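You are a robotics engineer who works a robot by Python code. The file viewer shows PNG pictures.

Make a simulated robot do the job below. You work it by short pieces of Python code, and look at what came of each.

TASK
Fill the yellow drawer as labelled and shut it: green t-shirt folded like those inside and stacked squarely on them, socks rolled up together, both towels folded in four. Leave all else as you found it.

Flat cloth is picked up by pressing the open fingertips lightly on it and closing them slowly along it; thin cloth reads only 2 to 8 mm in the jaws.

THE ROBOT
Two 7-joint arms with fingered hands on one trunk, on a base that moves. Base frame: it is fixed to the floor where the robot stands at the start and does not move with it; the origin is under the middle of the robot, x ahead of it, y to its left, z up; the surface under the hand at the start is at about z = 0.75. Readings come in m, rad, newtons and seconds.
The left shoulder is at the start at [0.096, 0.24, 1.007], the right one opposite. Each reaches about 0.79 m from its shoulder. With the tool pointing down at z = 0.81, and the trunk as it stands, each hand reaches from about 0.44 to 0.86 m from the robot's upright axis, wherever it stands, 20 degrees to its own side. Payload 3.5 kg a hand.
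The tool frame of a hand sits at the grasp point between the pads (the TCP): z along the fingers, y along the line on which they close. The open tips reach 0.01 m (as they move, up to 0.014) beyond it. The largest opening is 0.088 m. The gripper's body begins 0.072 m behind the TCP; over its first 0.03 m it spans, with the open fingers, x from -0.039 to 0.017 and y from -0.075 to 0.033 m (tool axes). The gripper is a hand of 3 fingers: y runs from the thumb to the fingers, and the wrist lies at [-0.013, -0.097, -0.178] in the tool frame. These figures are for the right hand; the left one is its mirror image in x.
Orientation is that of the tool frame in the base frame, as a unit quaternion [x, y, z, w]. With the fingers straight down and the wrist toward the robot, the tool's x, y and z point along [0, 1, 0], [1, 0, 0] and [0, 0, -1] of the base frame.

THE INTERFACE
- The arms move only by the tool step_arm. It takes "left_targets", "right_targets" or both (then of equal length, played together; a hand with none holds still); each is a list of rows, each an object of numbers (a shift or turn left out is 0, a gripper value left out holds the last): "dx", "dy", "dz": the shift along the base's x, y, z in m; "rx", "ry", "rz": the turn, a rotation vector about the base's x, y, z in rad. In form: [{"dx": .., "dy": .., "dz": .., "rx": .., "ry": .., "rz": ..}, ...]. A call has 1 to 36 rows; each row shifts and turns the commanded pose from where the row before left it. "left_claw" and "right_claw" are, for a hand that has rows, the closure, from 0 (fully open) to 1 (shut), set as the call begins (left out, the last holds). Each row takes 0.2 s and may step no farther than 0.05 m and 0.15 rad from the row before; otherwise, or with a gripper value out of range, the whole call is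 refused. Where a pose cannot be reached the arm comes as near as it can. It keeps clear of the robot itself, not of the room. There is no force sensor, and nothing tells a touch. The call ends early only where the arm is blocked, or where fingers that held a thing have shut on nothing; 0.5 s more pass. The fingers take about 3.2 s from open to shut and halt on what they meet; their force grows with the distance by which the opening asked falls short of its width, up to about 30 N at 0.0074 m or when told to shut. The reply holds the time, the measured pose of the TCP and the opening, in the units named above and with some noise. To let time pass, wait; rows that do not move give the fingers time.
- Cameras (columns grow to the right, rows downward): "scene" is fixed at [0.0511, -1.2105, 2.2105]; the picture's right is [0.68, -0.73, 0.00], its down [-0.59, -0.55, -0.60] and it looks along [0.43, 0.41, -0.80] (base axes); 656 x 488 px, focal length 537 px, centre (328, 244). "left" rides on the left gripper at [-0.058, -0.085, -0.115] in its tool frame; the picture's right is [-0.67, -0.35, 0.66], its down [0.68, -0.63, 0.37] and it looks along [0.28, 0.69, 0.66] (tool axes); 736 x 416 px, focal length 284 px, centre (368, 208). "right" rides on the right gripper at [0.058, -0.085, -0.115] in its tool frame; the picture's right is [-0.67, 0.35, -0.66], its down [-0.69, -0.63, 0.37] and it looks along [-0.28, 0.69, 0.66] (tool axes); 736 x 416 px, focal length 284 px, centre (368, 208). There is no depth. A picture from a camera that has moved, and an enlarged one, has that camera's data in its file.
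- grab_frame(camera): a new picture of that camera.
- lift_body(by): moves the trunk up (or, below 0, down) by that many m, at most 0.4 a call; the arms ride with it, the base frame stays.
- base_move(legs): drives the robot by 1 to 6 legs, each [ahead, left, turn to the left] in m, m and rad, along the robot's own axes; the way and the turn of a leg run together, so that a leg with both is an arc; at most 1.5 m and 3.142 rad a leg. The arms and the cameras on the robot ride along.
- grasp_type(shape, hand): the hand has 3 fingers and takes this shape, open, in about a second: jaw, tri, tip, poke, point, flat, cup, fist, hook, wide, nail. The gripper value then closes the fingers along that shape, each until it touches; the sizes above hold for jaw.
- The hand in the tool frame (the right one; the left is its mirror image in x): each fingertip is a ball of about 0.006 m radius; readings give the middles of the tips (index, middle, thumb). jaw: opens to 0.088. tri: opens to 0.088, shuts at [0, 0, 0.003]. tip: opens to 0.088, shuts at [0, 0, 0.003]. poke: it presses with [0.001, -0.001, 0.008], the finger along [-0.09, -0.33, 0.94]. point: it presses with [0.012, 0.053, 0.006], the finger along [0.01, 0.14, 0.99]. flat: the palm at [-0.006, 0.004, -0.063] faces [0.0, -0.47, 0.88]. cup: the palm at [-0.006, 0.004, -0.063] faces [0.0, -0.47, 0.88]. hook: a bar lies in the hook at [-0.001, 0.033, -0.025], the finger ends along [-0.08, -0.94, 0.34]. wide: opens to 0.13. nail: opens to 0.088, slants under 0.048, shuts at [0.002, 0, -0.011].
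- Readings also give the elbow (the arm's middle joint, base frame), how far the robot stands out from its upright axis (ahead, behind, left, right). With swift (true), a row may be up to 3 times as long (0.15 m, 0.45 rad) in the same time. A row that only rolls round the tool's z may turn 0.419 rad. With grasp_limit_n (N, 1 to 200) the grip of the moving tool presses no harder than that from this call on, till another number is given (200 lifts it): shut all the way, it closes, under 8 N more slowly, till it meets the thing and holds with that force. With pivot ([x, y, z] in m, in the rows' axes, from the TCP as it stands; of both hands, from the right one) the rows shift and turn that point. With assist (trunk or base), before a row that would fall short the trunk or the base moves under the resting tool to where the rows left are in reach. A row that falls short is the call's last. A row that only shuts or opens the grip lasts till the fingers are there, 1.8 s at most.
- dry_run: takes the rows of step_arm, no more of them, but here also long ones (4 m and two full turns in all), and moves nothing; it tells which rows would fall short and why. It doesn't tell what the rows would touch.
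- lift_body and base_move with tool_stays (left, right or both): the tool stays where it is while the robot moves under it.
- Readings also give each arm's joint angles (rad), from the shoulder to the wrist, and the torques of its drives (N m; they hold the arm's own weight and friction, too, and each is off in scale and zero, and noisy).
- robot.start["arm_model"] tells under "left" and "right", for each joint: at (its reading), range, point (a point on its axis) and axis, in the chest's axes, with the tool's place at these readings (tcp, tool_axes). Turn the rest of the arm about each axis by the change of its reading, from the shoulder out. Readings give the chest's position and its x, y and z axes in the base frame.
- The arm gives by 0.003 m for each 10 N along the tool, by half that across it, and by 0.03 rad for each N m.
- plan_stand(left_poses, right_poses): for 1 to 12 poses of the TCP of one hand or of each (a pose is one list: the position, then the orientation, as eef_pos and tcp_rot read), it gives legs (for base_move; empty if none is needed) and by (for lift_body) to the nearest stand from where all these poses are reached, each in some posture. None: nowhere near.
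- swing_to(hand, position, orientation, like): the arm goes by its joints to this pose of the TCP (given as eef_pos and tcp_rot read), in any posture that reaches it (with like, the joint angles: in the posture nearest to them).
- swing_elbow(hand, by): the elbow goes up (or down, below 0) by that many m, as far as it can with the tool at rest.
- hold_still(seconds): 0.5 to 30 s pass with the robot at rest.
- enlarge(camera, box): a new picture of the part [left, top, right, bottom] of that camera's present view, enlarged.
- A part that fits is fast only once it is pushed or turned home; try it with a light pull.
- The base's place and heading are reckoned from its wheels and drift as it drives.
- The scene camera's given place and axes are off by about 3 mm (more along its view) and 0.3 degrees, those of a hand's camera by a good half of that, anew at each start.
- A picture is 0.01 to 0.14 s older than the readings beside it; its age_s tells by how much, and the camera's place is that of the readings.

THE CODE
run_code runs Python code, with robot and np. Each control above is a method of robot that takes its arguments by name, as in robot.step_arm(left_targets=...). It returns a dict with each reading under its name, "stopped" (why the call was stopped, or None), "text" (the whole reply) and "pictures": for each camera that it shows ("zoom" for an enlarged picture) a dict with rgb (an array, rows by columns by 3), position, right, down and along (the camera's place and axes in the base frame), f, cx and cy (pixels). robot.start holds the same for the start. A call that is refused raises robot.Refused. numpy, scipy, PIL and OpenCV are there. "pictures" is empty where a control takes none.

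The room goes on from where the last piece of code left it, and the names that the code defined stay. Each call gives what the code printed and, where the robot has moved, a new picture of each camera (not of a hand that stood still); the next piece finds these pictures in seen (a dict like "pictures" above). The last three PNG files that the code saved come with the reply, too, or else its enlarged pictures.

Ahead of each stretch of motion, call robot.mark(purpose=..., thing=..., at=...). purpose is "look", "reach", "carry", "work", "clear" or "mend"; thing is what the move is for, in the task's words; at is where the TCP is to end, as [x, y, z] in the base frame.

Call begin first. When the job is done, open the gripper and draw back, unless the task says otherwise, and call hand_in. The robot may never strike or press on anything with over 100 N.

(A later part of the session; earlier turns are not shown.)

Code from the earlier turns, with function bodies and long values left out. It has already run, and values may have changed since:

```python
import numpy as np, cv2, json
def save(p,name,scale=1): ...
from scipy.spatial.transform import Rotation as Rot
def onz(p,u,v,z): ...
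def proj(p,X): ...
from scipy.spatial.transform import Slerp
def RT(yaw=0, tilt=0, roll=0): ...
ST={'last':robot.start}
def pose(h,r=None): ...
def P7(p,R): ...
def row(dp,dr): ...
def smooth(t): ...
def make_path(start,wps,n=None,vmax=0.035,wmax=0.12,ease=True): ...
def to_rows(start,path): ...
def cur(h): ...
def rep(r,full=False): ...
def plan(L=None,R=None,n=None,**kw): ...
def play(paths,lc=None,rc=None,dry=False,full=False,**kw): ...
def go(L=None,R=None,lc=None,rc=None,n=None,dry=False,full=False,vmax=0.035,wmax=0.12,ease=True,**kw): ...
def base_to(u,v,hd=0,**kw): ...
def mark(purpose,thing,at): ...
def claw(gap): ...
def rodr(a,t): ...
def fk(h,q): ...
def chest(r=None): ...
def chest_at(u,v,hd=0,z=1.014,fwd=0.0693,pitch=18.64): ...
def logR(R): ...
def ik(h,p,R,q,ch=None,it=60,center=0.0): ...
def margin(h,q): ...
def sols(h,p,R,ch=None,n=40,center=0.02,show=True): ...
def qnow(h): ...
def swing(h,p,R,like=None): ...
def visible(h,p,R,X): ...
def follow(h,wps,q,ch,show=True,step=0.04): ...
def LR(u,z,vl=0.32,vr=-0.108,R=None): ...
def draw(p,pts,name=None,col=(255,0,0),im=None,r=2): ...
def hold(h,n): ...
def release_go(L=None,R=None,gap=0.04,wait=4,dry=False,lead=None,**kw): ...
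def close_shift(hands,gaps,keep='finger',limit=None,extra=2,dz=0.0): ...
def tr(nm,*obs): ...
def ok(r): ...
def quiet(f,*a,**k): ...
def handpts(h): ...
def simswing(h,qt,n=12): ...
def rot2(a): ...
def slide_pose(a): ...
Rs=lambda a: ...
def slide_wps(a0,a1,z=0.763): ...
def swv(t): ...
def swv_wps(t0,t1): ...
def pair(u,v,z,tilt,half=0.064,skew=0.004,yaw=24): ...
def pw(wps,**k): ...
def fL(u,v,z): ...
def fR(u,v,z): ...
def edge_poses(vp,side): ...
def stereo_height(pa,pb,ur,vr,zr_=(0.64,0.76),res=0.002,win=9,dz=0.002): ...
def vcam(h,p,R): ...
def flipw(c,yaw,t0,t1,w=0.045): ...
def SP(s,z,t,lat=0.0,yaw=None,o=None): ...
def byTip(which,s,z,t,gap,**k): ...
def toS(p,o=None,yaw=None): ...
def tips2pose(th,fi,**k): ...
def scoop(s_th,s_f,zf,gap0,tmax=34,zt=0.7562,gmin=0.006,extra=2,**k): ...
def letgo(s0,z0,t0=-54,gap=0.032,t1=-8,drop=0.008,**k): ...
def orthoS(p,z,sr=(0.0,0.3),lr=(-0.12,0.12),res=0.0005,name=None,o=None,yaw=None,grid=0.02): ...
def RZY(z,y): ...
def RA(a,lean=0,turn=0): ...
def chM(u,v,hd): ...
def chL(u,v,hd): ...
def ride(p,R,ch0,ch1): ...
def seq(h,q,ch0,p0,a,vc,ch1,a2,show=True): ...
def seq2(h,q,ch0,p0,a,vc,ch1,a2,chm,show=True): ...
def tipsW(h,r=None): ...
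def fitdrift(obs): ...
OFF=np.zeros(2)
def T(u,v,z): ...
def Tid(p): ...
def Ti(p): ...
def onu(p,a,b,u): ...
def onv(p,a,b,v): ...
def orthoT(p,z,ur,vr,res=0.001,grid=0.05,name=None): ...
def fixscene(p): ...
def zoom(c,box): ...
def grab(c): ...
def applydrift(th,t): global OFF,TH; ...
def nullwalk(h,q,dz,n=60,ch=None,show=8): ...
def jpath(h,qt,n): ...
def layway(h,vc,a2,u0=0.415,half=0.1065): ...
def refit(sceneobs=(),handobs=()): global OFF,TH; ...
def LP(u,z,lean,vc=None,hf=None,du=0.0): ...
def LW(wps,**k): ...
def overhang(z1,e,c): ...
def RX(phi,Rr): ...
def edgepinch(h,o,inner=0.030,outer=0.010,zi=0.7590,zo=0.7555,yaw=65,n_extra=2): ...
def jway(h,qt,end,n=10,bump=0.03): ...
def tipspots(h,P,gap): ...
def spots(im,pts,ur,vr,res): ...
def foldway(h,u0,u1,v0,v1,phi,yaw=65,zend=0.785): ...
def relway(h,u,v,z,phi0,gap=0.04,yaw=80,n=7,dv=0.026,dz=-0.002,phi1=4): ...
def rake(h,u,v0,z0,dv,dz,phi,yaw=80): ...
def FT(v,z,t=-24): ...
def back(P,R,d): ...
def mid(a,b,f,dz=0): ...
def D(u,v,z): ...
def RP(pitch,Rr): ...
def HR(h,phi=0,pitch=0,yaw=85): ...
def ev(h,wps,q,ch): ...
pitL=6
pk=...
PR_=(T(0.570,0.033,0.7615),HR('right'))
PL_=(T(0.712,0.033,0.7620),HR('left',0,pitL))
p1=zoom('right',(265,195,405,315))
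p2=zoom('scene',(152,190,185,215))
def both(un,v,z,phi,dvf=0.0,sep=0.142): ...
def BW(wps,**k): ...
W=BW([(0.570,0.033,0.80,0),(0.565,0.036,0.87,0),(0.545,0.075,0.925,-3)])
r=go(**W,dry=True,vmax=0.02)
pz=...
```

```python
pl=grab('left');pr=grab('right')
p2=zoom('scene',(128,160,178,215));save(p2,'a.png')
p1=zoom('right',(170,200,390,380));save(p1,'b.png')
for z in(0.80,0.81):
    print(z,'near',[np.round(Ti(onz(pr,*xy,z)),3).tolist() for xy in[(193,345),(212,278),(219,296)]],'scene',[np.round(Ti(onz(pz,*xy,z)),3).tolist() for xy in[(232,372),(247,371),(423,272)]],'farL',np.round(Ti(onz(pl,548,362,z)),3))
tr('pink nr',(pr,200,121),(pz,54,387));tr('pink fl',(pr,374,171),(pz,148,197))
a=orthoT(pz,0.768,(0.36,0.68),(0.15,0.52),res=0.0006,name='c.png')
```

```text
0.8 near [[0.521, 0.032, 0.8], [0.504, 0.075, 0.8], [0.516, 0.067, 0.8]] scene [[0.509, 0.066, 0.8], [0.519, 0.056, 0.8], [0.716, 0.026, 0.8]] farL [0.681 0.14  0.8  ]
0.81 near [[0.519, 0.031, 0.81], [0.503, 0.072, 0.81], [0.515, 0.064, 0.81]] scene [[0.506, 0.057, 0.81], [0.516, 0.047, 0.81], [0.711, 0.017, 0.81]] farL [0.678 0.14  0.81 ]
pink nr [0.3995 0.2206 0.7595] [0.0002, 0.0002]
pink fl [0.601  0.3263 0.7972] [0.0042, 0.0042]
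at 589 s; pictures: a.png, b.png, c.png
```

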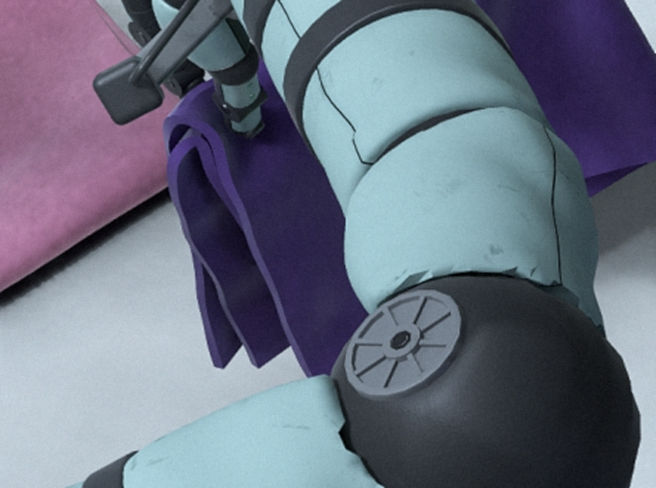

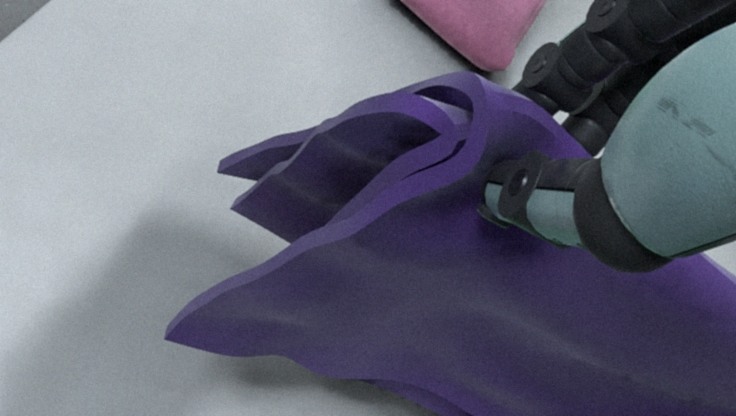

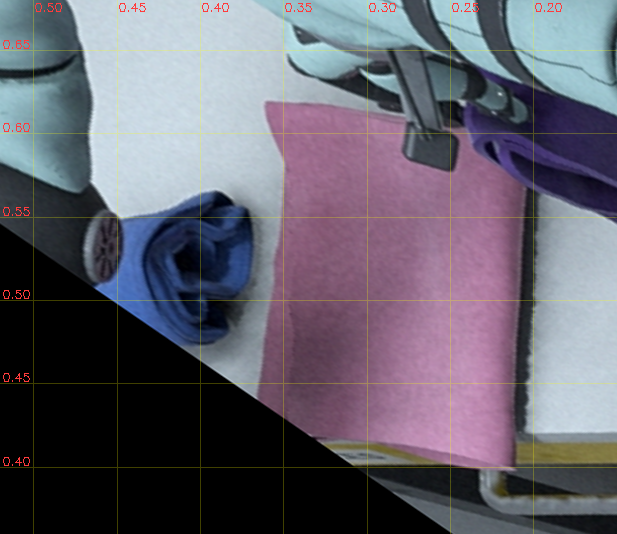

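```python
car=[(0.485,0.22,0.93,-28),(0.448,0.345,0.915,-47)]
layp=[(0.447,0.338,0.885,-47),(0.445,0.30,0.845,-47),(0.443,0.262,0.81,-47),(0.442,0.245,0.793,-47)]
W=BW(car+layp,dvf=-0.008);c=chest()
for h,k in(('left','L'),('right','R')):
    follow(h,[(tuple(Ti(cur(h)[0])),cur(h)[1])]+[(tuple(Ti(p)),R_) for p,R_ in W[k]],qnow(h),c)
r=go(**W,dry=True,vmax=0.028)
if ok(r):
    W=BW(car,dvf=-0.008)
    mark('carry','purple towel',W['R'][-1][0])
    go(**W,vmax=0.028,full=True)
    pz=zoom('scene',(55,110,175,215));save(pz,'a.png')
```

```text
l [0.69 0.07 0.92] e=0.000 m=0.78 [ 1.61  0.38 -0.41  1.12  1.86 -1.98 -0.03] elb [0.47 0.31 0.97] wr [0.67 0.16 1.11]
l [0.63 0.21 0.93] e=0.000 m=0.55 [ 1.62  0.79 -0.72  1.54  2.26 -2.31  0.32] elb [0.46 0.42 1.01] wr [0.61 0.21 1.13]
l [0.59 0.34 0.92] e=0.000 m=0.51 [ 1.65  1.14 -0.97  1.79  2.34 -2.36  0.3 ] elb [0.41 0.5  1.04] wr [0.58 0.27 1.11]
l [0.59 0.33 0.88] e=0.000 m=0.57 [ 1.59  1.11 -0.98  1.82  2.24 -2.29  0.28] elb [0.41 0.5  1.03] wr [0.57 0.27 1.08]
l [0.59 0.29 0.84] e=0.000 m=0.61 [ 1.57  1.   -1.04  1.81  2.13 -2.22  0.33] elb [0.43 0.48 1.01] wr [0.57 0.23 1.04]
l [0.58 0.25 0.81] e=0.000 m=0.68 [ 1.56  0.88 -1.11  1.77  2.03 -2.16  0.37] elb [0.44 0.45 0.99] wr [0.57 0.19 1.  ]
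l [0.58 0.24 0.79] e=0.000 m=0.73 [ 1.55  0.83 -1.13  1.75  1.98 -2.13  0.38] elb [0.45 0.43 0.98] wr [0.57 0.17 0.99]
r [0.55 0.07 0.92] e=0.000 m=0.61 [ 1.92  1.01 -1.3   1.84  2.26 -1.06 -0.01] elb [ 0.43 -0.29  1.09] wr [ 0.55 -0.03  1.1 ]
r [0.48 0.22 0.93] e=0.000 m=0.56 [ 1.81  0.76 -1.27  1.95  1.61 -0.5   0.33] elb [ 0.46 -0.24  1.04] wr [0.49 0.05 1.04]
r [0.45 0.34 0.92] e=0.000 m=0.58 [ 1.51  0.3  -1.11  1.77  0.87 -0.41  0.62] elb [ 0.45 -0.13  0.91] wr [0.45 0.15 0.96]
r [0.45 0.34 0.88] e=0.000 m=0.71 [ 1.44  0.31 -1.14  1.77  0.82 -0.36  0.58] elb [ 0.45 -0.14  0.9 ] wr [0.45 0.14 0.93]
r [0.44 0.3  0.84] e=0.000 m=0.67 [ 1.34  0.42 -1.19  1.85  0.77 -0.28  0.52] elb [ 0.43 -0.18  0.87] wr [0.45 0.1  0.89]
r [0.44 0.26 0.81] e=0.000 m=0.61 [ 1.26  0.53 -1.24  1.9   0.74 -0.18  0.46] elb [ 0.42 -0.22  0.86] wr [0.45 0.07 0.86]
r [0.44 0.24 0.79] e=0.000 m=0.60 [ 1.23  0.57 -1.27  1.91  0.71 -0.12  0.42] elb [ 0.42 -0.24  0.86] wr [0.45 0.05 0.84]
dry 19 rows: every row is in reach
left fingertips at the last pose, as now bent (base frame): [[0.573, 0.262, 0.786], [0.585, 0.263, 0.788], [0.574, 0.275, 0.8]]
right fingertips at the last pose, as now bent (base frame): [[0.427, 0.269, 0.793], [0.443, 0.269, 0.792], [0.433, 0.256, 0.781]]
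t=592.9 stopped=None
  L uvz=[0.5892, 0.3391, 0.9144] gap=0.0055 elbow=[0.41, 0.5, 1.04] err=[-0.8, 2.1, -0.6] 0.4deg
    q=[1.627, 1.134, -0.916, 1.815, 2.375, -2.417, 0.353] tau=[13.01, 4.07, 5.85, -0.28, -0.3, -0.25, -0.06]
  R uvz=[0.4491, 0.3455, 0.9145] gap=0.0003 elbow=[0.46, -0.14, 0.93] err=[1.1, 0.5, -0.5] 0.2deg
    q=[1.559, 0.332, -1.152, 1.787, 0.78, -0.382, 0.75] tau=[13.36, 1.55, 6.19, 2.67, 0.04, 0.55, 0.03]
  base uv=[0.046, 0.08] hd=-0.2 chest=[0.114, 0.083, 1.018] trunk=[-0.109, 0.346]
  >> left joints allow a turn about the tool's z of: [0.698, -1.222]
  >> right joints allow a turn about the tool's z of: [1.047, -1.396]
at 593 s; pictures: scene, right, left, a.png
```

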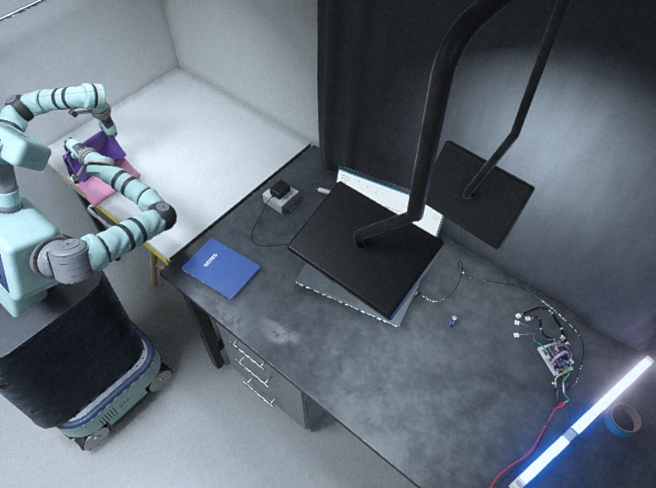

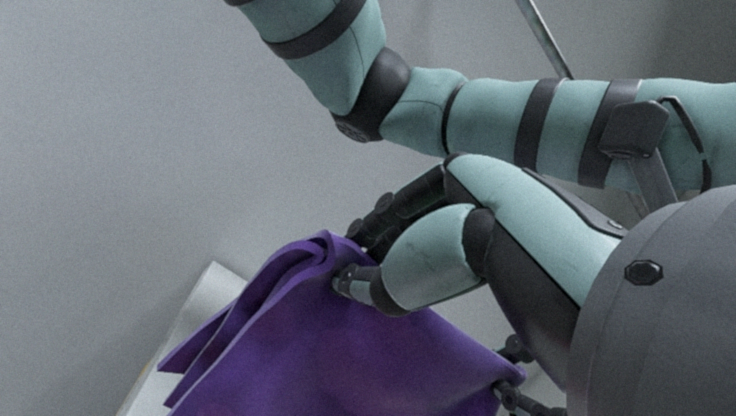

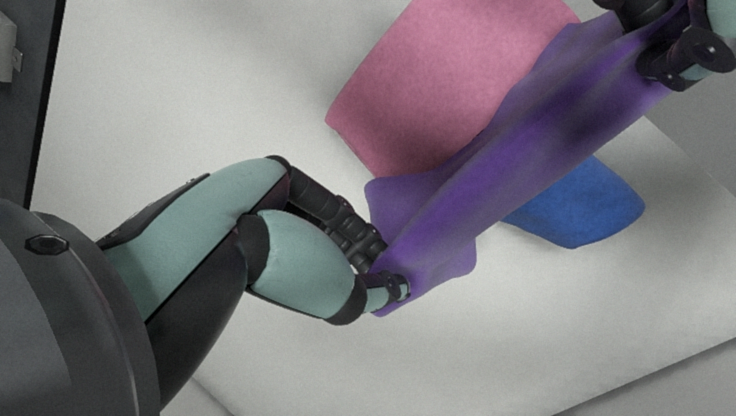

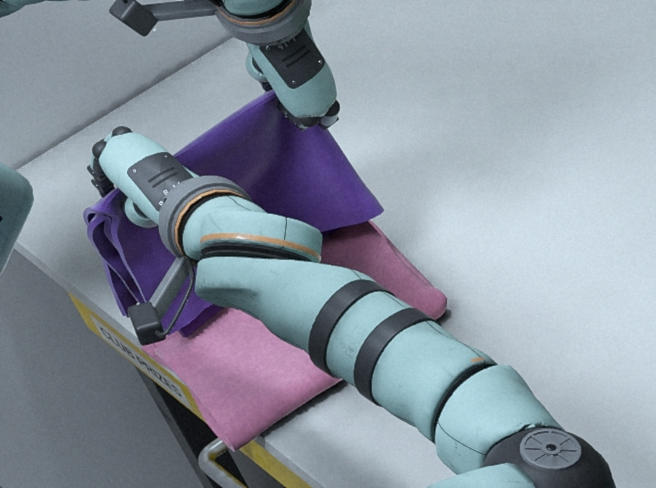

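```python
pl=grab('left');pr=grab('right')
p1=zoom('left',(330,140,530,340));save(p1,'b.png')
p2=zoom('scene',(60,145,115,195));save(p2,'a.png')
tr('far -v',(pl,366,184),(pz,383,211))
for z in(0.80,0.815,0.83):
    print(z,'far+v',np.round(Ti(onz(pl,473,271,z)),3),'near +v',np.round(Ti(onz(pr,157,370,z)),3),np.round(Ti(onz(pr,164,404,z)),3),'near -v (left cam)',np.round(Ti(onz(pl,615,12,z)),3),'scene',np.round(Ti(onz(pz,189,334,z)),3),np.round(Ti(onz(pz,123,313,z)),3))
tr('near +v',(pr,157,370),(pz,123,313))
```

```text
far -v [0.6112 0.2965 0.8028] [0.0044, 0.0044]
0.8 far+v [0.598 0.422 0.8  ] near +v [0.41  0.365 0.8  ] [0.421 0.348 0.8  ] near -v (left cam) [0.406 0.342 0.8  ] scene [0.438 0.306 0.8  ] [0.418 0.364 0.8  ]
0.815 far+v [0.592 0.416 0.815] near +v [0.407 0.347 0.815] [0.417 0.333 0.815] near -v (left cam) [0.413 0.34  0.815] scene [0.433 0.29  0.815] [0.413 0.347 0.815]
0.83 far+v [0.587 0.409 0.83 ] near +v [0.404 0.33  0.83 ] [0.413 0.317 0.83 ] near -v (left cam) [0.419 0.339 0.83 ] scene [0.428 0.273 0.83 ] [0.409 0.33  0.83 ]
near +v [0.3974 0.2898 0.8652] [0.0008, 0.0008]
at 595 s; pictures: b.png, a.png
```

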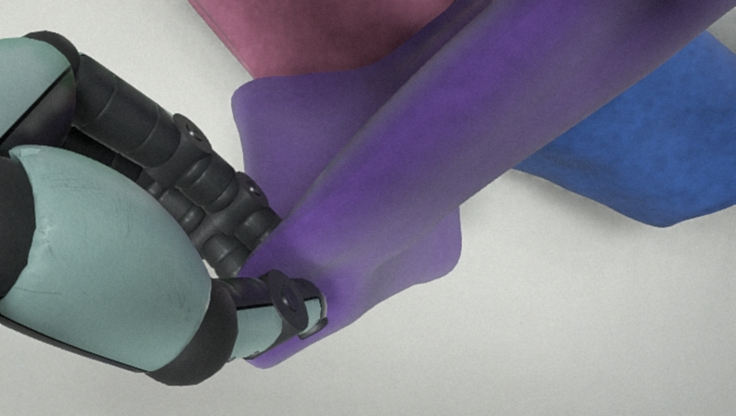

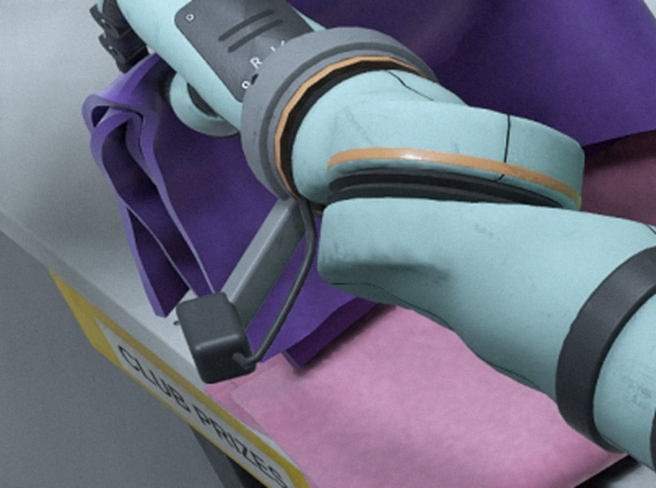

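```python
layp=[(0.447,0.392,0.903,-47),(0.446,0.385,0.883,-47),(0.446,0.34,0.881,-47),(0.445,0.295,0.878,-47),(0.444,0.268,0.848,-47),(0.443,0.249,0.815,-47),(0.442,0.241,0.795,-47)]
W=BW(layp,dvf=-0.008);c=chest()
o=follow('left',[(tuple(Ti(cur('left')[0])),cur('left')[1])]+[(tuple(Ti(p)),R_) for p,R_ in W['L'][:2]],qnow('left'),c)
r=go(**W,dry=True,vmax=0.016)
if ok(r):
    mark('work','purple towel',W['R'][-1][0])
    go(**W,vmax=0.016,full=True)
    pz=zoom('scene',(60,130,160,215));save(pz,'a.png')
```

```text
l [0.59 0.34 0.92] e=0.000 m=0.55 [ 1.75  1.17 -1.11  1.8   2.32 -2.23  0.22] elb [0.41 0.5  1.06] wr [0.58 0.27 1.11]
l [0.59 0.38 0.9 ] e=0.000 m=0.58 [ 1.66  1.29 -1.06  1.82  2.25 -2.17  0.08] elb [0.38 0.53 1.06] wr [0.57 0.32 1.1 ]
l [0.59 0.38 0.88] e=0.000 m=0.66 [ 1.62  1.26 -1.07  1.84  2.2  -2.12  0.09] elb [0.39 0.53 1.05] wr [0.57 0.31 1.08]
dry 19 rows: every row is in reach
left fingertips at the last pose, as now bent (base frame): [[0.574, 0.258, 0.79], [0.584, 0.259, 0.792], [0.573, 0.271, 0.803]]
right fingertips at the last pose, as now bent (base frame): [[0.428, 0.265, 0.795], [0.443, 0.265, 0.794], [0.434, 0.254, 0.785]]
t=599.1 stopped=None
  L uvz=[0.5839, 0.234, 0.7946] gap=0.0055 elbow=[0.45, 0.43, 0.96] err=[-0.1, 1.0, -0.4] 0.2deg
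    q=[1.47, 0.778, -1.004, 1.759, 2.012, -2.3, 0.464] tau=[13.94, 4.44, 5.79, 1.32, -0.26, -0.21, -0.03]
  R uvz=[0.4431, 0.2412, 0.795] gap=0.0003 elbow=[0.42, -0.24, 0.87] err=[1.1, 0.2, -0.0] 0.2deg
    q=[1.246, 0.597, -1.278, 1.939, 0.611, -0.117, 0.545] tau=[11.67, 1.53, 5.42, 4.0, 0.08, 0.37, 0.09]
  base uv=[0.046, 0.08] hd=-0.2 chest=[0.114, 0.082, 1.02] trunk=[-0.109, 0.346]
  >> left joints allow a turn about the tool's z of: [1.047, -1.222]
  >> right joints allow a turn about the tool's z of: [1.222, -1.396]
at 599 s; pictures: scene, right, left, a.png
```

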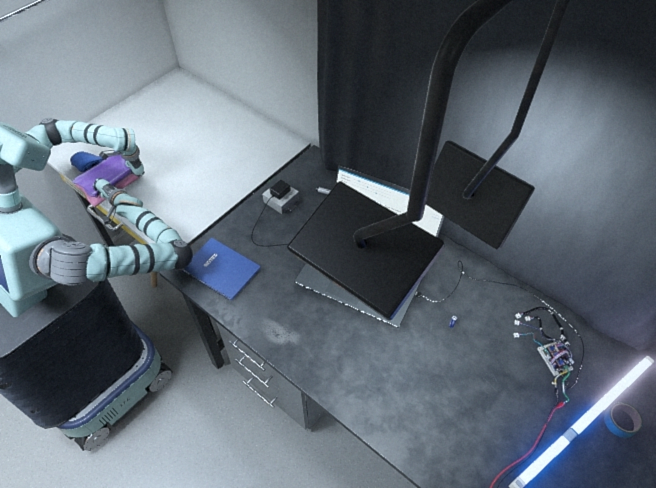

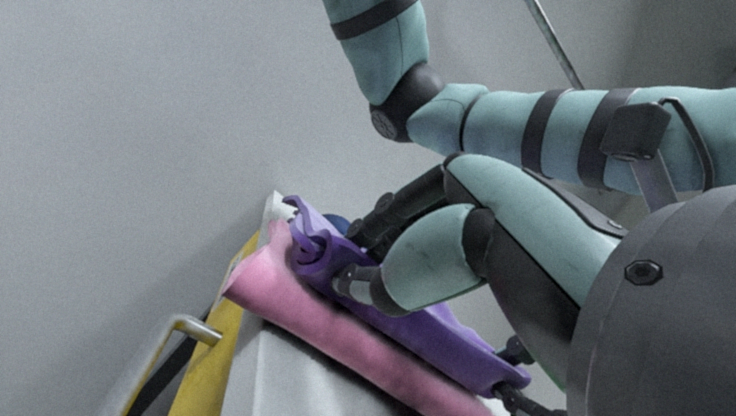

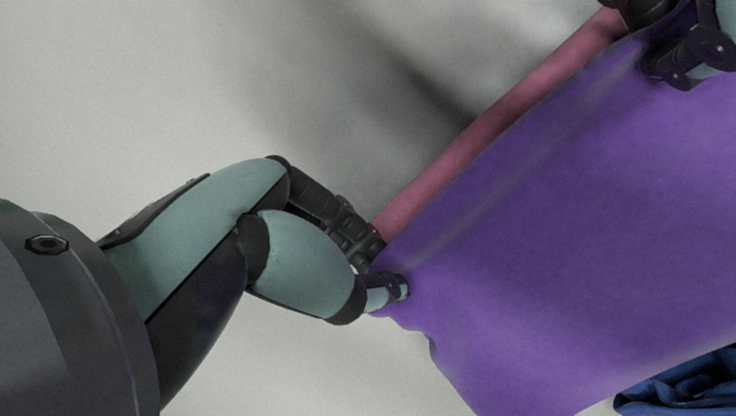

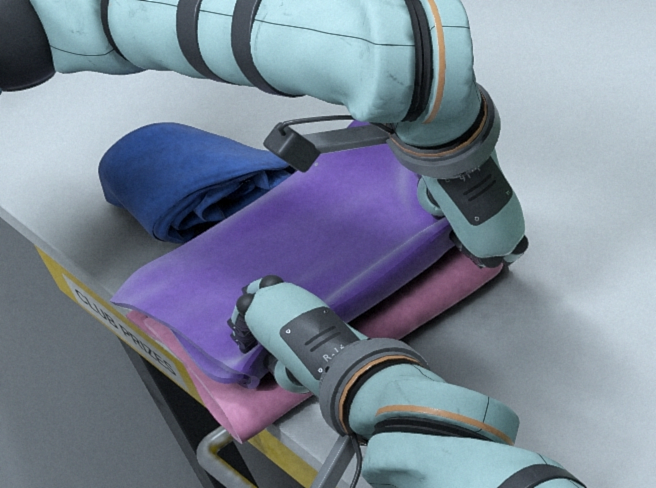

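```python
p1=zoom('right',(215,170,385,320));save(p1,'a.png')
p2=zoom('scene',(72,172,112,202));save(p2,'b.png')
pl=grab('left')
a=orthoT(pl,0.785,(0.40,0.68),(0.15,0.45),res=0.0005,name='c.png')
```

```text
at 599 s; pictures: a.png, b.png, c.png
```

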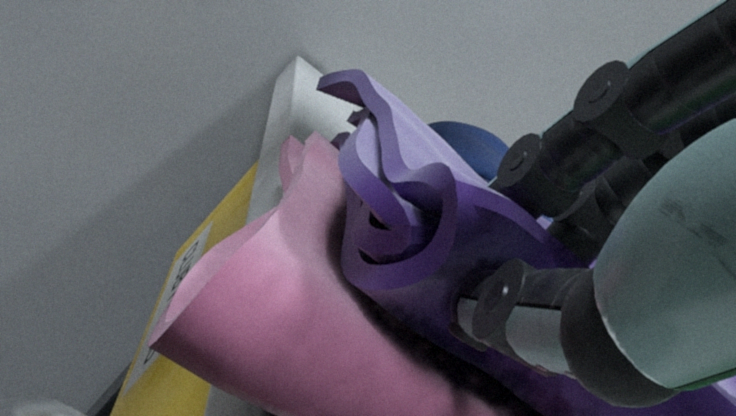

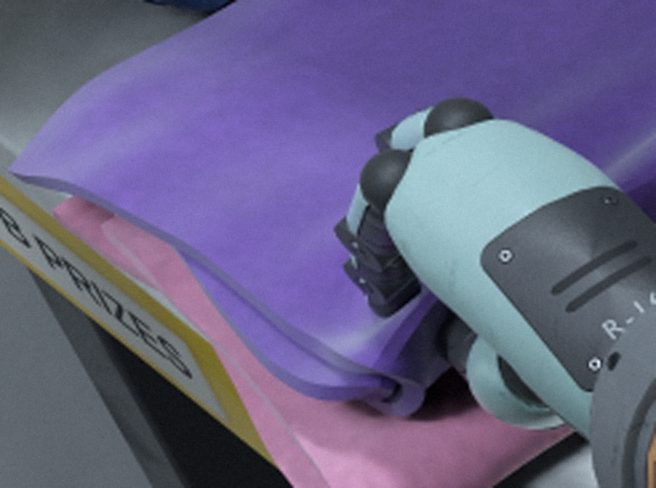

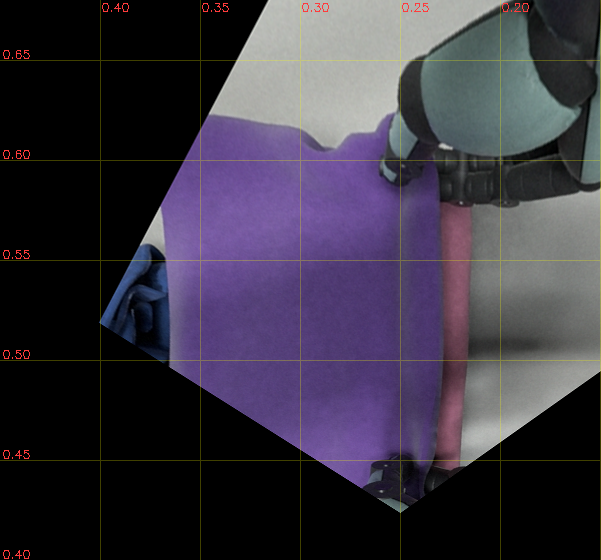

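```python
W=BW([(0.438,0.229,0.794,-47)],dvf=-0.008)
go(**W,n=3)
mark('clear','purple towel',T(0.43,0.17,0.85))
paths={}
for h in('left','right'):
    p,Rr=cur(h)
    paths[h]=[(p+D(0,-0.001*(i+1),0.0015*(i+1)),Rr) for i in range(4)]+[(p+D(0,-0.004-0.05*f,0.006+0.05*f**1.4),Rr) for f in(0.1,0.25,0.45,0.7,1.0)]
play(paths,lc=claw(0.032),rc=claw(0.032),grasp_limit_n=1,full=True)
pz=zoom('scene',(60,130,160,215));save(pz,'a.png')
p1=zoom('right',(200,200,440,416));save(p1,'b.png')
pl=grab('left')
a=orthoT(pl,0.788,(0.38,0.68),(0.15,0.45),res=0.0005,name='c.png')
```

```text
t=600.4 stopped=None
  L uvz=[0.5801, 0.2223, 0.7937] gap=0.0055 elbow=[0.45, 0.42, 0.96] err=[0.1, 1.3, -0.3] 0.3deg
  R uvz=[0.4394, 0.2289, 0.7936] gap=0.0003 elbow=[0.41, -0.25, 0.87] err=[1.4, -0.1, -0.4] 0.2deg
  base uv=[0.046, 0.08] hd=-0.2 chest=[0.114, 0.082, 1.02] trunk=[-0.109, 0.346]
  >> left joints allow a turn about the tool's z of: [1.047, -1.222]
  >> right joints allow a turn about the tool's z of: [1.222, -1.396]
t=602.8 stopped=None
  L uvz=[0.5814, 0.1679, 0.85] gap=0.0333 elbow=[0.47, 0.37, 1.0] err=[1.4, 0.9, -0.0] 0.2deg
    q=[1.702, 0.651, -1.084, 1.648, 2.196, -2.354, 0.607] tau=[14.57, 3.95, 6.0, 1.16, -0.13, -0.05, -0.02]
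  R uvz=[0.4394, 0.1746, 0.8497] gap=0.0333 elbow=[0.41, -0.31, 0.92] err=[1.4, -0.4, -0.3] 0.2deg
    q=[1.311, 0.871, -1.241, 2.182, 0.693, -0.11, 0.613] tau=[11.13, 2.65, 5.69, 2.54, -0.02, 0.42, -0.01]
  base uv=[0.046, 0.08] hd=-0.2 chest=[0.114, 0.082, 1.02] trunk=[-0.109, 0.346]
  >> left joints allow a turn about the tool's z of: [0.873, -1.222]
  >> right joints allow a turn about the tool's z of: [1.745, -1.396]
at 603 s; pictures: scene, right, left, a.png, b.png, c.png
```

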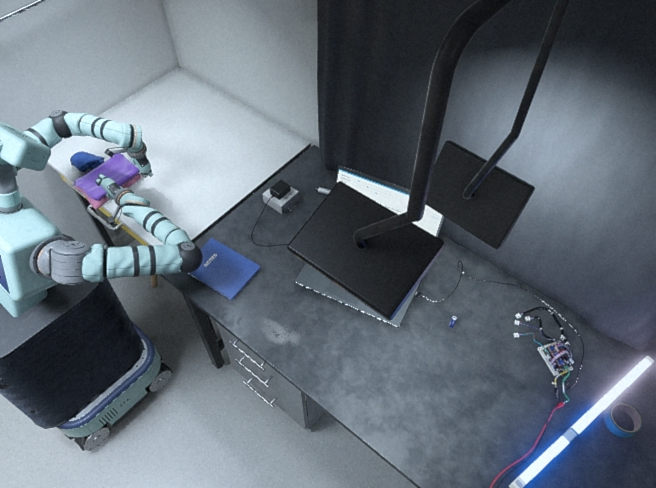

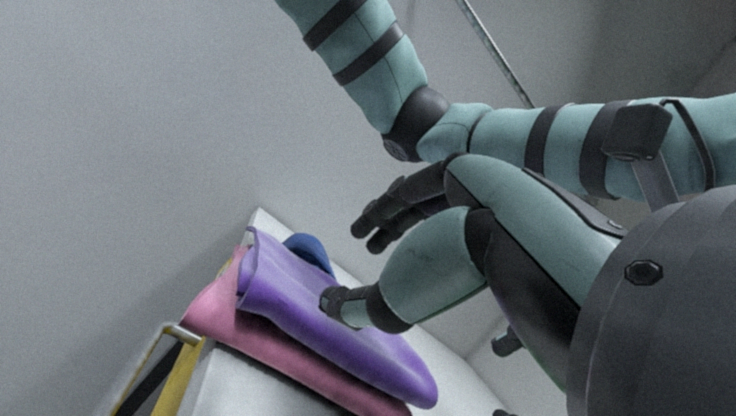

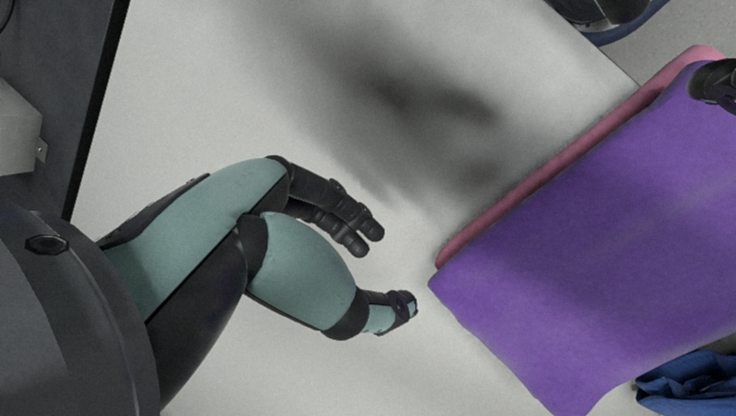

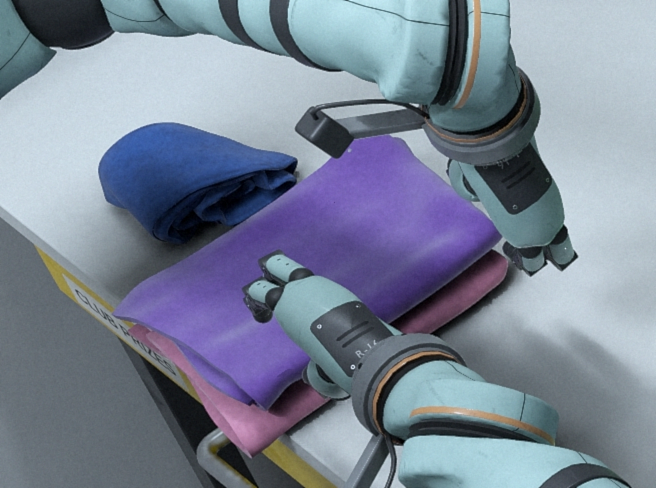

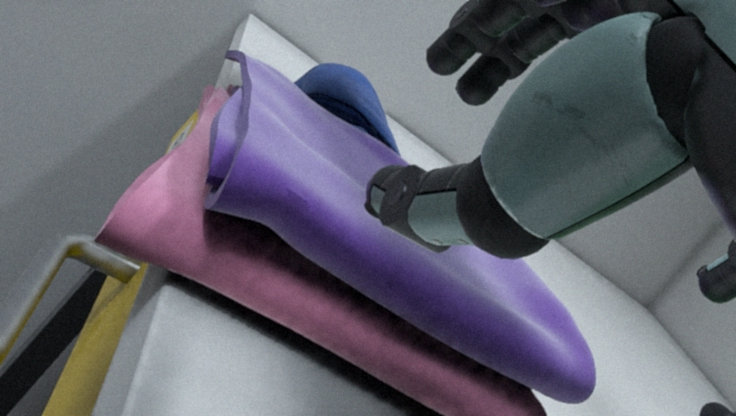

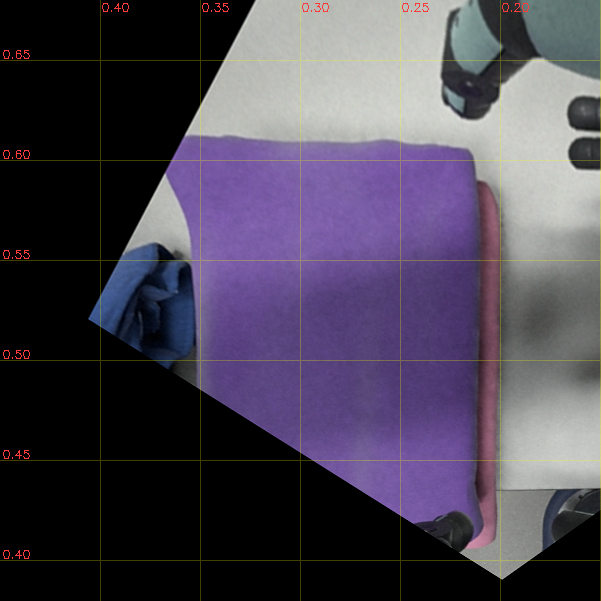

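```python
mark('reach','yellow drawer',T(0.405,0.22,0.664))
base_to(-0.265,-0.01,0)
pz=zoom('scene',(55,140,175,240));save(pz,'a.png')
pl=grab('left');pr=grab('right')
a=orthoT(pz,0.668,(0.33,0.52),(0.08,0.40),res=0.0005,name='b.png')
```

```text
t=605.6 stopped=None
  L uvz=[0.2682, 0.0806, 0.8497] gap=0.0333 elbow=[0.16, 0.29, 1.0]
  R uvz=[0.1264, 0.0866, 0.8495] gap=0.0333 elbow=[0.1, -0.4, 0.92]
  base uv=[-0.27, -0.007] hd=-0.3 chest=[-0.199, -0.008, 1.02] trunk=[-0.109, 0.345]
at 606 s; pictures: scene, right, left, a.png, b.png
```

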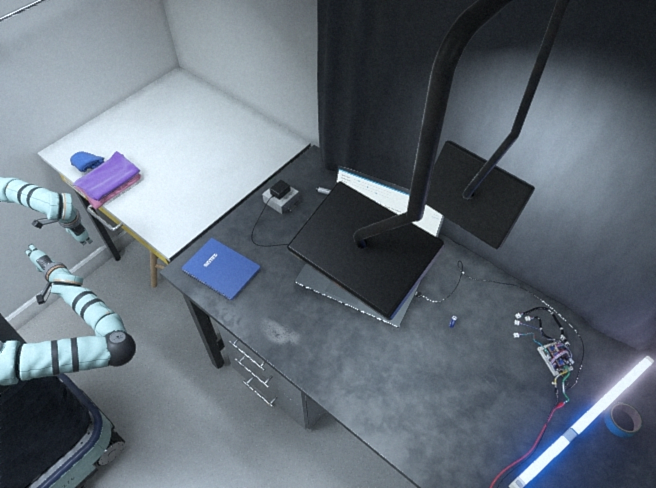

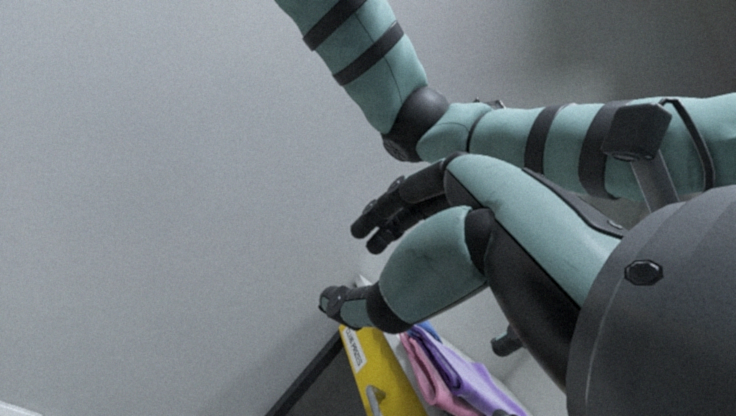

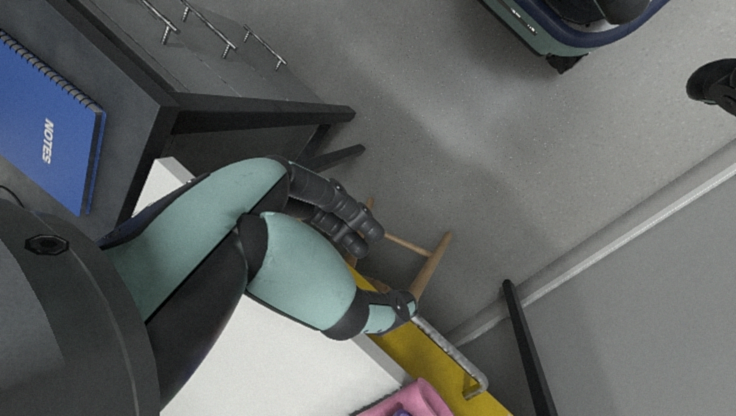

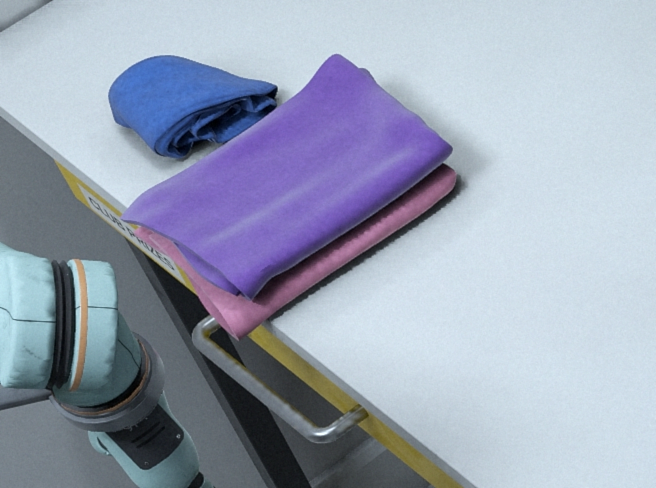

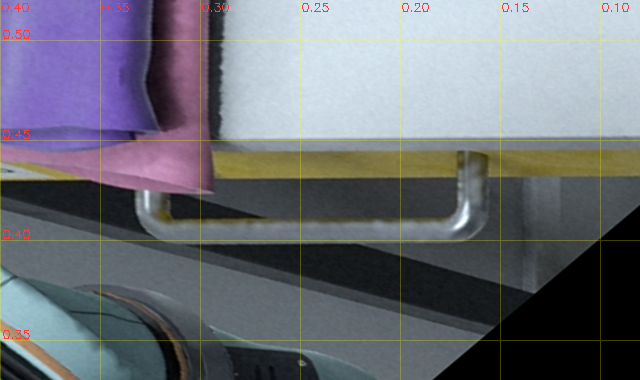

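```python
p1=zoom('right',(385,315,535,416));save(p1,'a.png')
print(proj(pl,[T(0.423,-0.148,0.75),T(0.405,0.325,0.668),T(0.423,0.2,0.75)]))
p2=zoom('left',(120,130,240,200));draw(p2,[T(0.423,-0.148,0.75)],'b.png')
p3=zoom('left',(380,300,540,416));draw(p3,[T(0.405,0.325,0.668),T(0.405,0.24,0.668),T(0.423,0.2,0.75)],'c.png')
Rh=RT(0,64);Ph=T(0.4095,0.24,0.664);Ppre=Ph-Rh.apply([0,0,0.06])
print(qnow('left'),np.round(Ti(Ppre),3))
S=sols('left',Ppre,Rh,n=25)
```

```text
[[157.90706872 155.57976648]
 [482.58109725 385.12011797]
 [391.58219868 377.83292246]]
[ 1.7    0.651 -1.084  1.649  2.196 -2.354  0.607] [0.356 0.24  0.69 ]
[ 0.46  0.7  -0.61  1.6   1.42  0.89 -1.22] m=0.91 elbow [-0.08  0.4   0.77] wrist [0.15 0.25 0.68]
[ 0.9   0.97 -1.34  1.62  1.59  1.49 -1.26] m=0.89 elbow [0.02 0.43 0.86] wrist [0.15 0.25 0.68]
[ 0.31  0.17  0.    1.59  0.53  0.25 -0.51] m=0.57 elbow [-0.13  0.27  0.71] wrist [0.15 0.25 0.68]
[ 0.32 -0.01  0.19  1.59 -0.54  0.23  0.42] m=0.39 elbow [-0.13  0.23  0.71] wrist [0.15 0.25 0.68]
[ 1.61 -0.37  2.46  1.61  1.48 -1.82 -1.77] m=0.03 elbow [0.08 0.06 0.88] wrist [0.15 0.25 0.68]
[ 1.61 -0.37  2.46  1.6  -2.8   1.82  0.23] m=0.03 elbow [0.08 0.06 0.88] wrist [0.15 0.25 0.68]
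[ 1.45  0.88 -2.19  1.61 -0.02 -2.04 -2.97] m=0.03 elbow [0.11 0.38 0.94] wrist [0.15 0.25 0.68]
at 606 s; pictures: a.png, b.png, c.png
```

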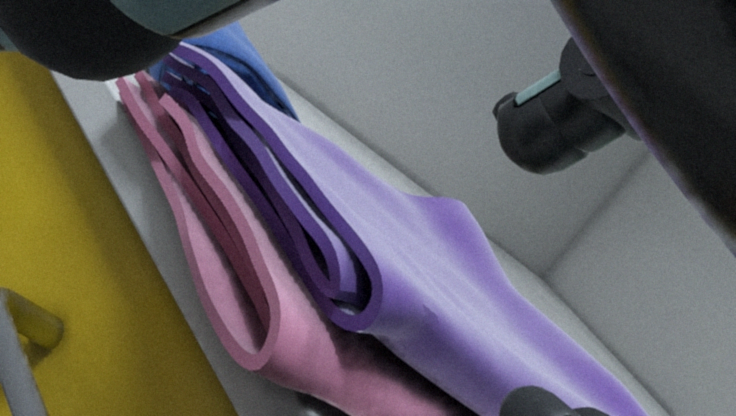

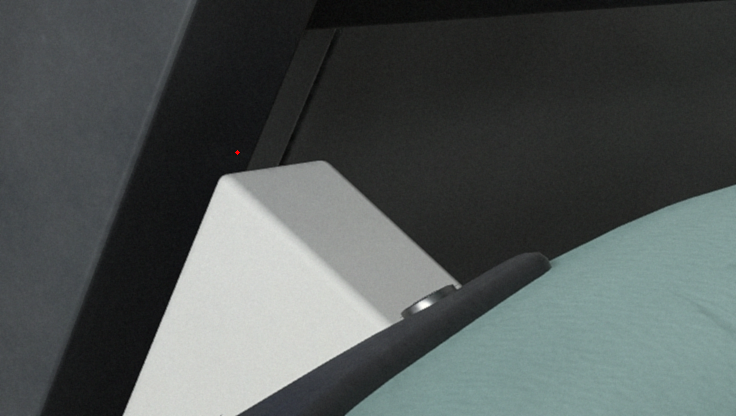

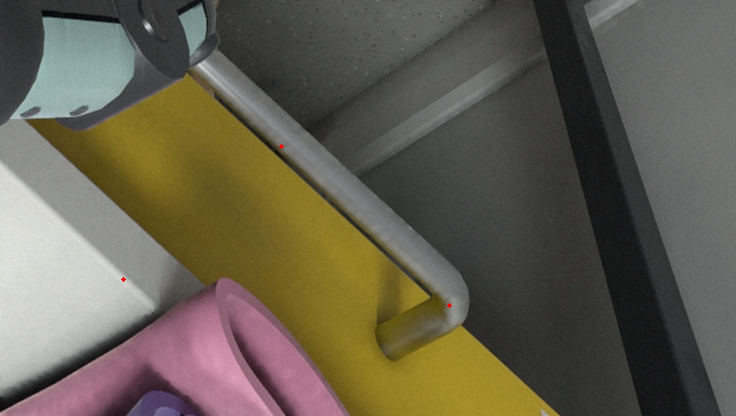

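```python
pzr=robot.enlarge(camera='scene',box=[15,200,115,275])['pictures']['zoom']
tl=tipsW('left');trr=tipsW('right')
draw(fixscene(pzr),list(tl)+list(trr),'a.png')
print(np.round(proj(fixscene(pzr),tl)),np.round(proj(fixscene(pzr),trr)))
tr('table corner',(p2,222,177),(grab('scene'),167.6,259.5))
qh=np.array([0.46,0.7,-0.61,1.6,1.42,0.89,-1.22])
n=12;wl=jway('left',qh,(Ppre,Rh),n,0.0);cp,cR=chest()
for i in range(n):
    a=(smooth(np.arange(1,n+1)/n)*0.5+0.5*np.arange(1,n+1)/n)[i]
    PL=Ti(fk('left',qnow('left')+(qh-qnow('left'))*a)[2]@cR.T+cp)
    print(i,np.round(Ti(wl[i][0]),3),'wr',np.round(PL[5],2),'el',np.round(PL[3],2))
print('direct',np.degrees((cur('left')[1].inv()*Rh).magnitude()))
o=follow('left',[(tuple(Ti(cur('left')[0])),cur('left')[1]),(tuple(Ti(Ppre)),Rh),((0.4095,0.24,0.664),Rh),((0.08,0.24,0.664),Rh)],qnow('left'),chest())
r=go(L=[(Ppre,Rh),(Ph,Rh),(T(0.08,0.24,0.664),Rh)],dry=True)
```

```text
[[425. 263.]
 [447. 244.]
 [364. 187.]] [[ 96. 365.]
 [124. 348.]
 [165. 438.]]
table corner [ 0.4249 -0.1472  0.7515] [0.0026, 0.0026]
0 [0.251 0.064 0.827] wr [0.26 0.03 1.03] el [0.15 0.29 0.99]
1 [0.238 0.041 0.8  ] wr [0.26 0.04 1.  ] el [0.15 0.3  0.96]
2 [0.228 0.011 0.776] wr [0.27 0.06 0.97] el [0.14 0.31 0.93]
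3 [ 0.23  -0.019  0.76 ] wr [0.27 0.08 0.93] el [0.12 0.32 0.91]
4 [ 0.247 -0.041  0.751] wr [0.27 0.1  0.9 ] el [0.1  0.34 0.88]
5 [ 0.277 -0.045  0.747] wr [0.26 0.13 0.85] el [0.08 0.35 0.85]
6 [ 0.313 -0.026  0.743] wr [0.25 0.15 0.81] el [0.05 0.36 0.83]
7 [0.346 0.016 0.735] wr [0.23 0.18 0.78] el [0.02 0.37 0.81]
8 [0.367 0.074 0.724] wr [0.21 0.2  0.74] el [-0.01  0.38  0.79]
9 [0.374 0.138 0.712] wr [0.19 0.22 0.72] el [-0.04  0.39  0.78]
10 [0.368 0.198 0.699] wr [0.17 0.24 0.7 ] el [-0.06  0.4   0.77]
11 [0.356 0.24  0.69 ] wr [0.15 0.25 0.68] el [-0.08  0.4   0.77]
direct 127.9570128667573
l [0.27 0.08 0.85] e=0.000 m=0.69 [ 1.79  0.69 -1.22  1.64  2.16 -2.17  0.5 ] elb [0.16 0.29 1.03] wr [0.25 0.02 1.04]
l [0.36 0.24 0.69] e=0.000 m=0.25 [ 0.36 -0.15  0.35  1.6  -1.14  0.36  0.82] elb [-0.13  0.19  0.71] wr [0.15 0.25 0.68]
l [0.41 0.24 0.66] e=0.000 m=0.26 [ 0.57 -0.13  0.48  1.28 -1.    0.48  0.54] elb [-0.06  0.19  0.72] wr [0.21 0.25 0.65]
l [0.08 0.24 0.66] e=0.000 m=0.24 [-0.54 -0.13  0.03  2.01 -0.6   0.73  0.23] elb [-0.37  0.19  0.79] wr [-0.12  0.25  0.65]
dry 35 rows: every row is in reach
left fingertips at the last pose, as now bent (base frame): [[0.084, 0.235, 0.683], [0.083, 0.249, 0.683], [0.063, 0.239, 0.643]]
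at 606 s; pictures: scene, a.png
```

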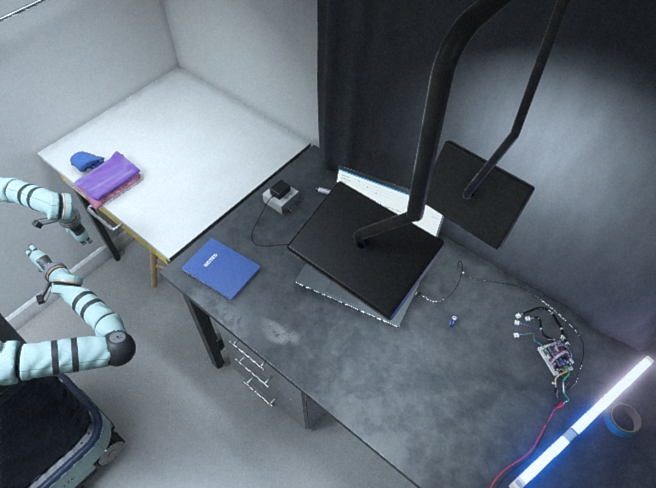

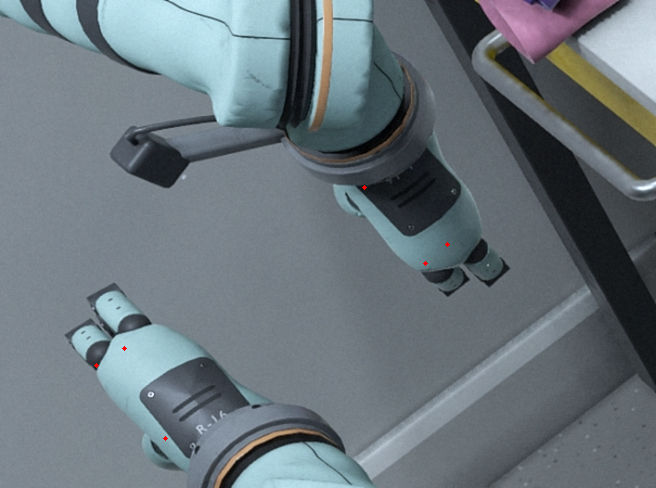

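```python
d=Ti(onz(p2,222,177,0.75))-np.array([0.423,-0.148,0.75]);print(d)
OFF=OFF+0.8*(T(*d)-T(0,0,0))[:2]
Rh=RT(0,64);Ph=T(0.4085,0.24,0.664);Ppre=Ph-Rh.apply([0,0,0.055])
cl=cur('left')
L=[(T(0.30,0.17,0.78),Slerp([0,1],Rot.concatenate([cl[1],Rh]))(0.55)),(Ppre,Rh)]
pl_=make_path(cl,L,vmax=0.035,wmax=0.135)
pr_=make_path(cur('right'),[(T(0.22,-0.13,0.87),HR('right',-25))],vmax=0.035)
print(len(pl_),len(pr_));pr_=pr_+[pr_[-1]]*(len(pl_)-len(pr_))
r=play({'left':pl_,'right':pr_},dry=True)
if ok(r):
    mark('reach','yellow drawer',Ph)
    play({'left':pl_,'right':pr_},lc=claw(0.034),full=True)
    pl=grab('left');pz=zoom('scene',(55,160,155,250))
    draw(pl,[T(0.404,v,0.668) for v in(0.18,0.21,0.24,0.27,0.30)],'a.png');draw(pz,list(tipsW('left'))+[T(0.404,v,0.668) for v in(0.18,0.24,0.30)],'b.png')
```

```text
[ 0.0068362  -0.00066645  0.        ]
20 8
dry 20 rows: every row is in reach
left fingertips at the last pose, as now bent (base frame): [[0.368, 0.249, 0.707], [0.367, 0.263, 0.707], [0.347, 0.253, 0.667]]
right fingertips at the last pose, as now bent (base frame): [[0.232, -0.101, 0.877], [0.246, -0.102, 0.877], [0.235, -0.142, 0.859]]
t=610.6 stopped=None
  L uvz=[0.3585, 0.2402, 0.6882] gap=0.0346 elbow=[-0.13, 0.23, 0.71] err=[-0.6, 0.2, 0.1] 0.2deg
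    q=[0.34, 0.002, 0.182, 1.569, -0.494, 0.232, 0.372] tau=[5.89, 1.22, 0.37, 6.0, 0.06, 0.47, 0.02]
  R uvz=[0.2195, -0.1295, 0.8704] gap=0.0333 elbow=[0.04, -0.45, 1.15] err=[-0.5, 0.5, 0.4] 0.2deg
    q=[2.258, 1.363, -2.238, 1.969, 0.066, 0.681, 1.087] tau=[11.06, -0.17, 5.02, -0.5, 0.26, 0.17, 0.02]
  base uv=[-0.275, -0.007] hd=-0.3 chest=[-0.206, -0.007, 1.021] trunk=[-0.109, 0.345]
  >> left joints allow a turn about the tool's z of: [2.618, -0.175]
  >> right joints allow a turn about the tool's z of: [3.316, -6.283]
at 611 s; pictures: scene, right, left, a.png, b.png
```

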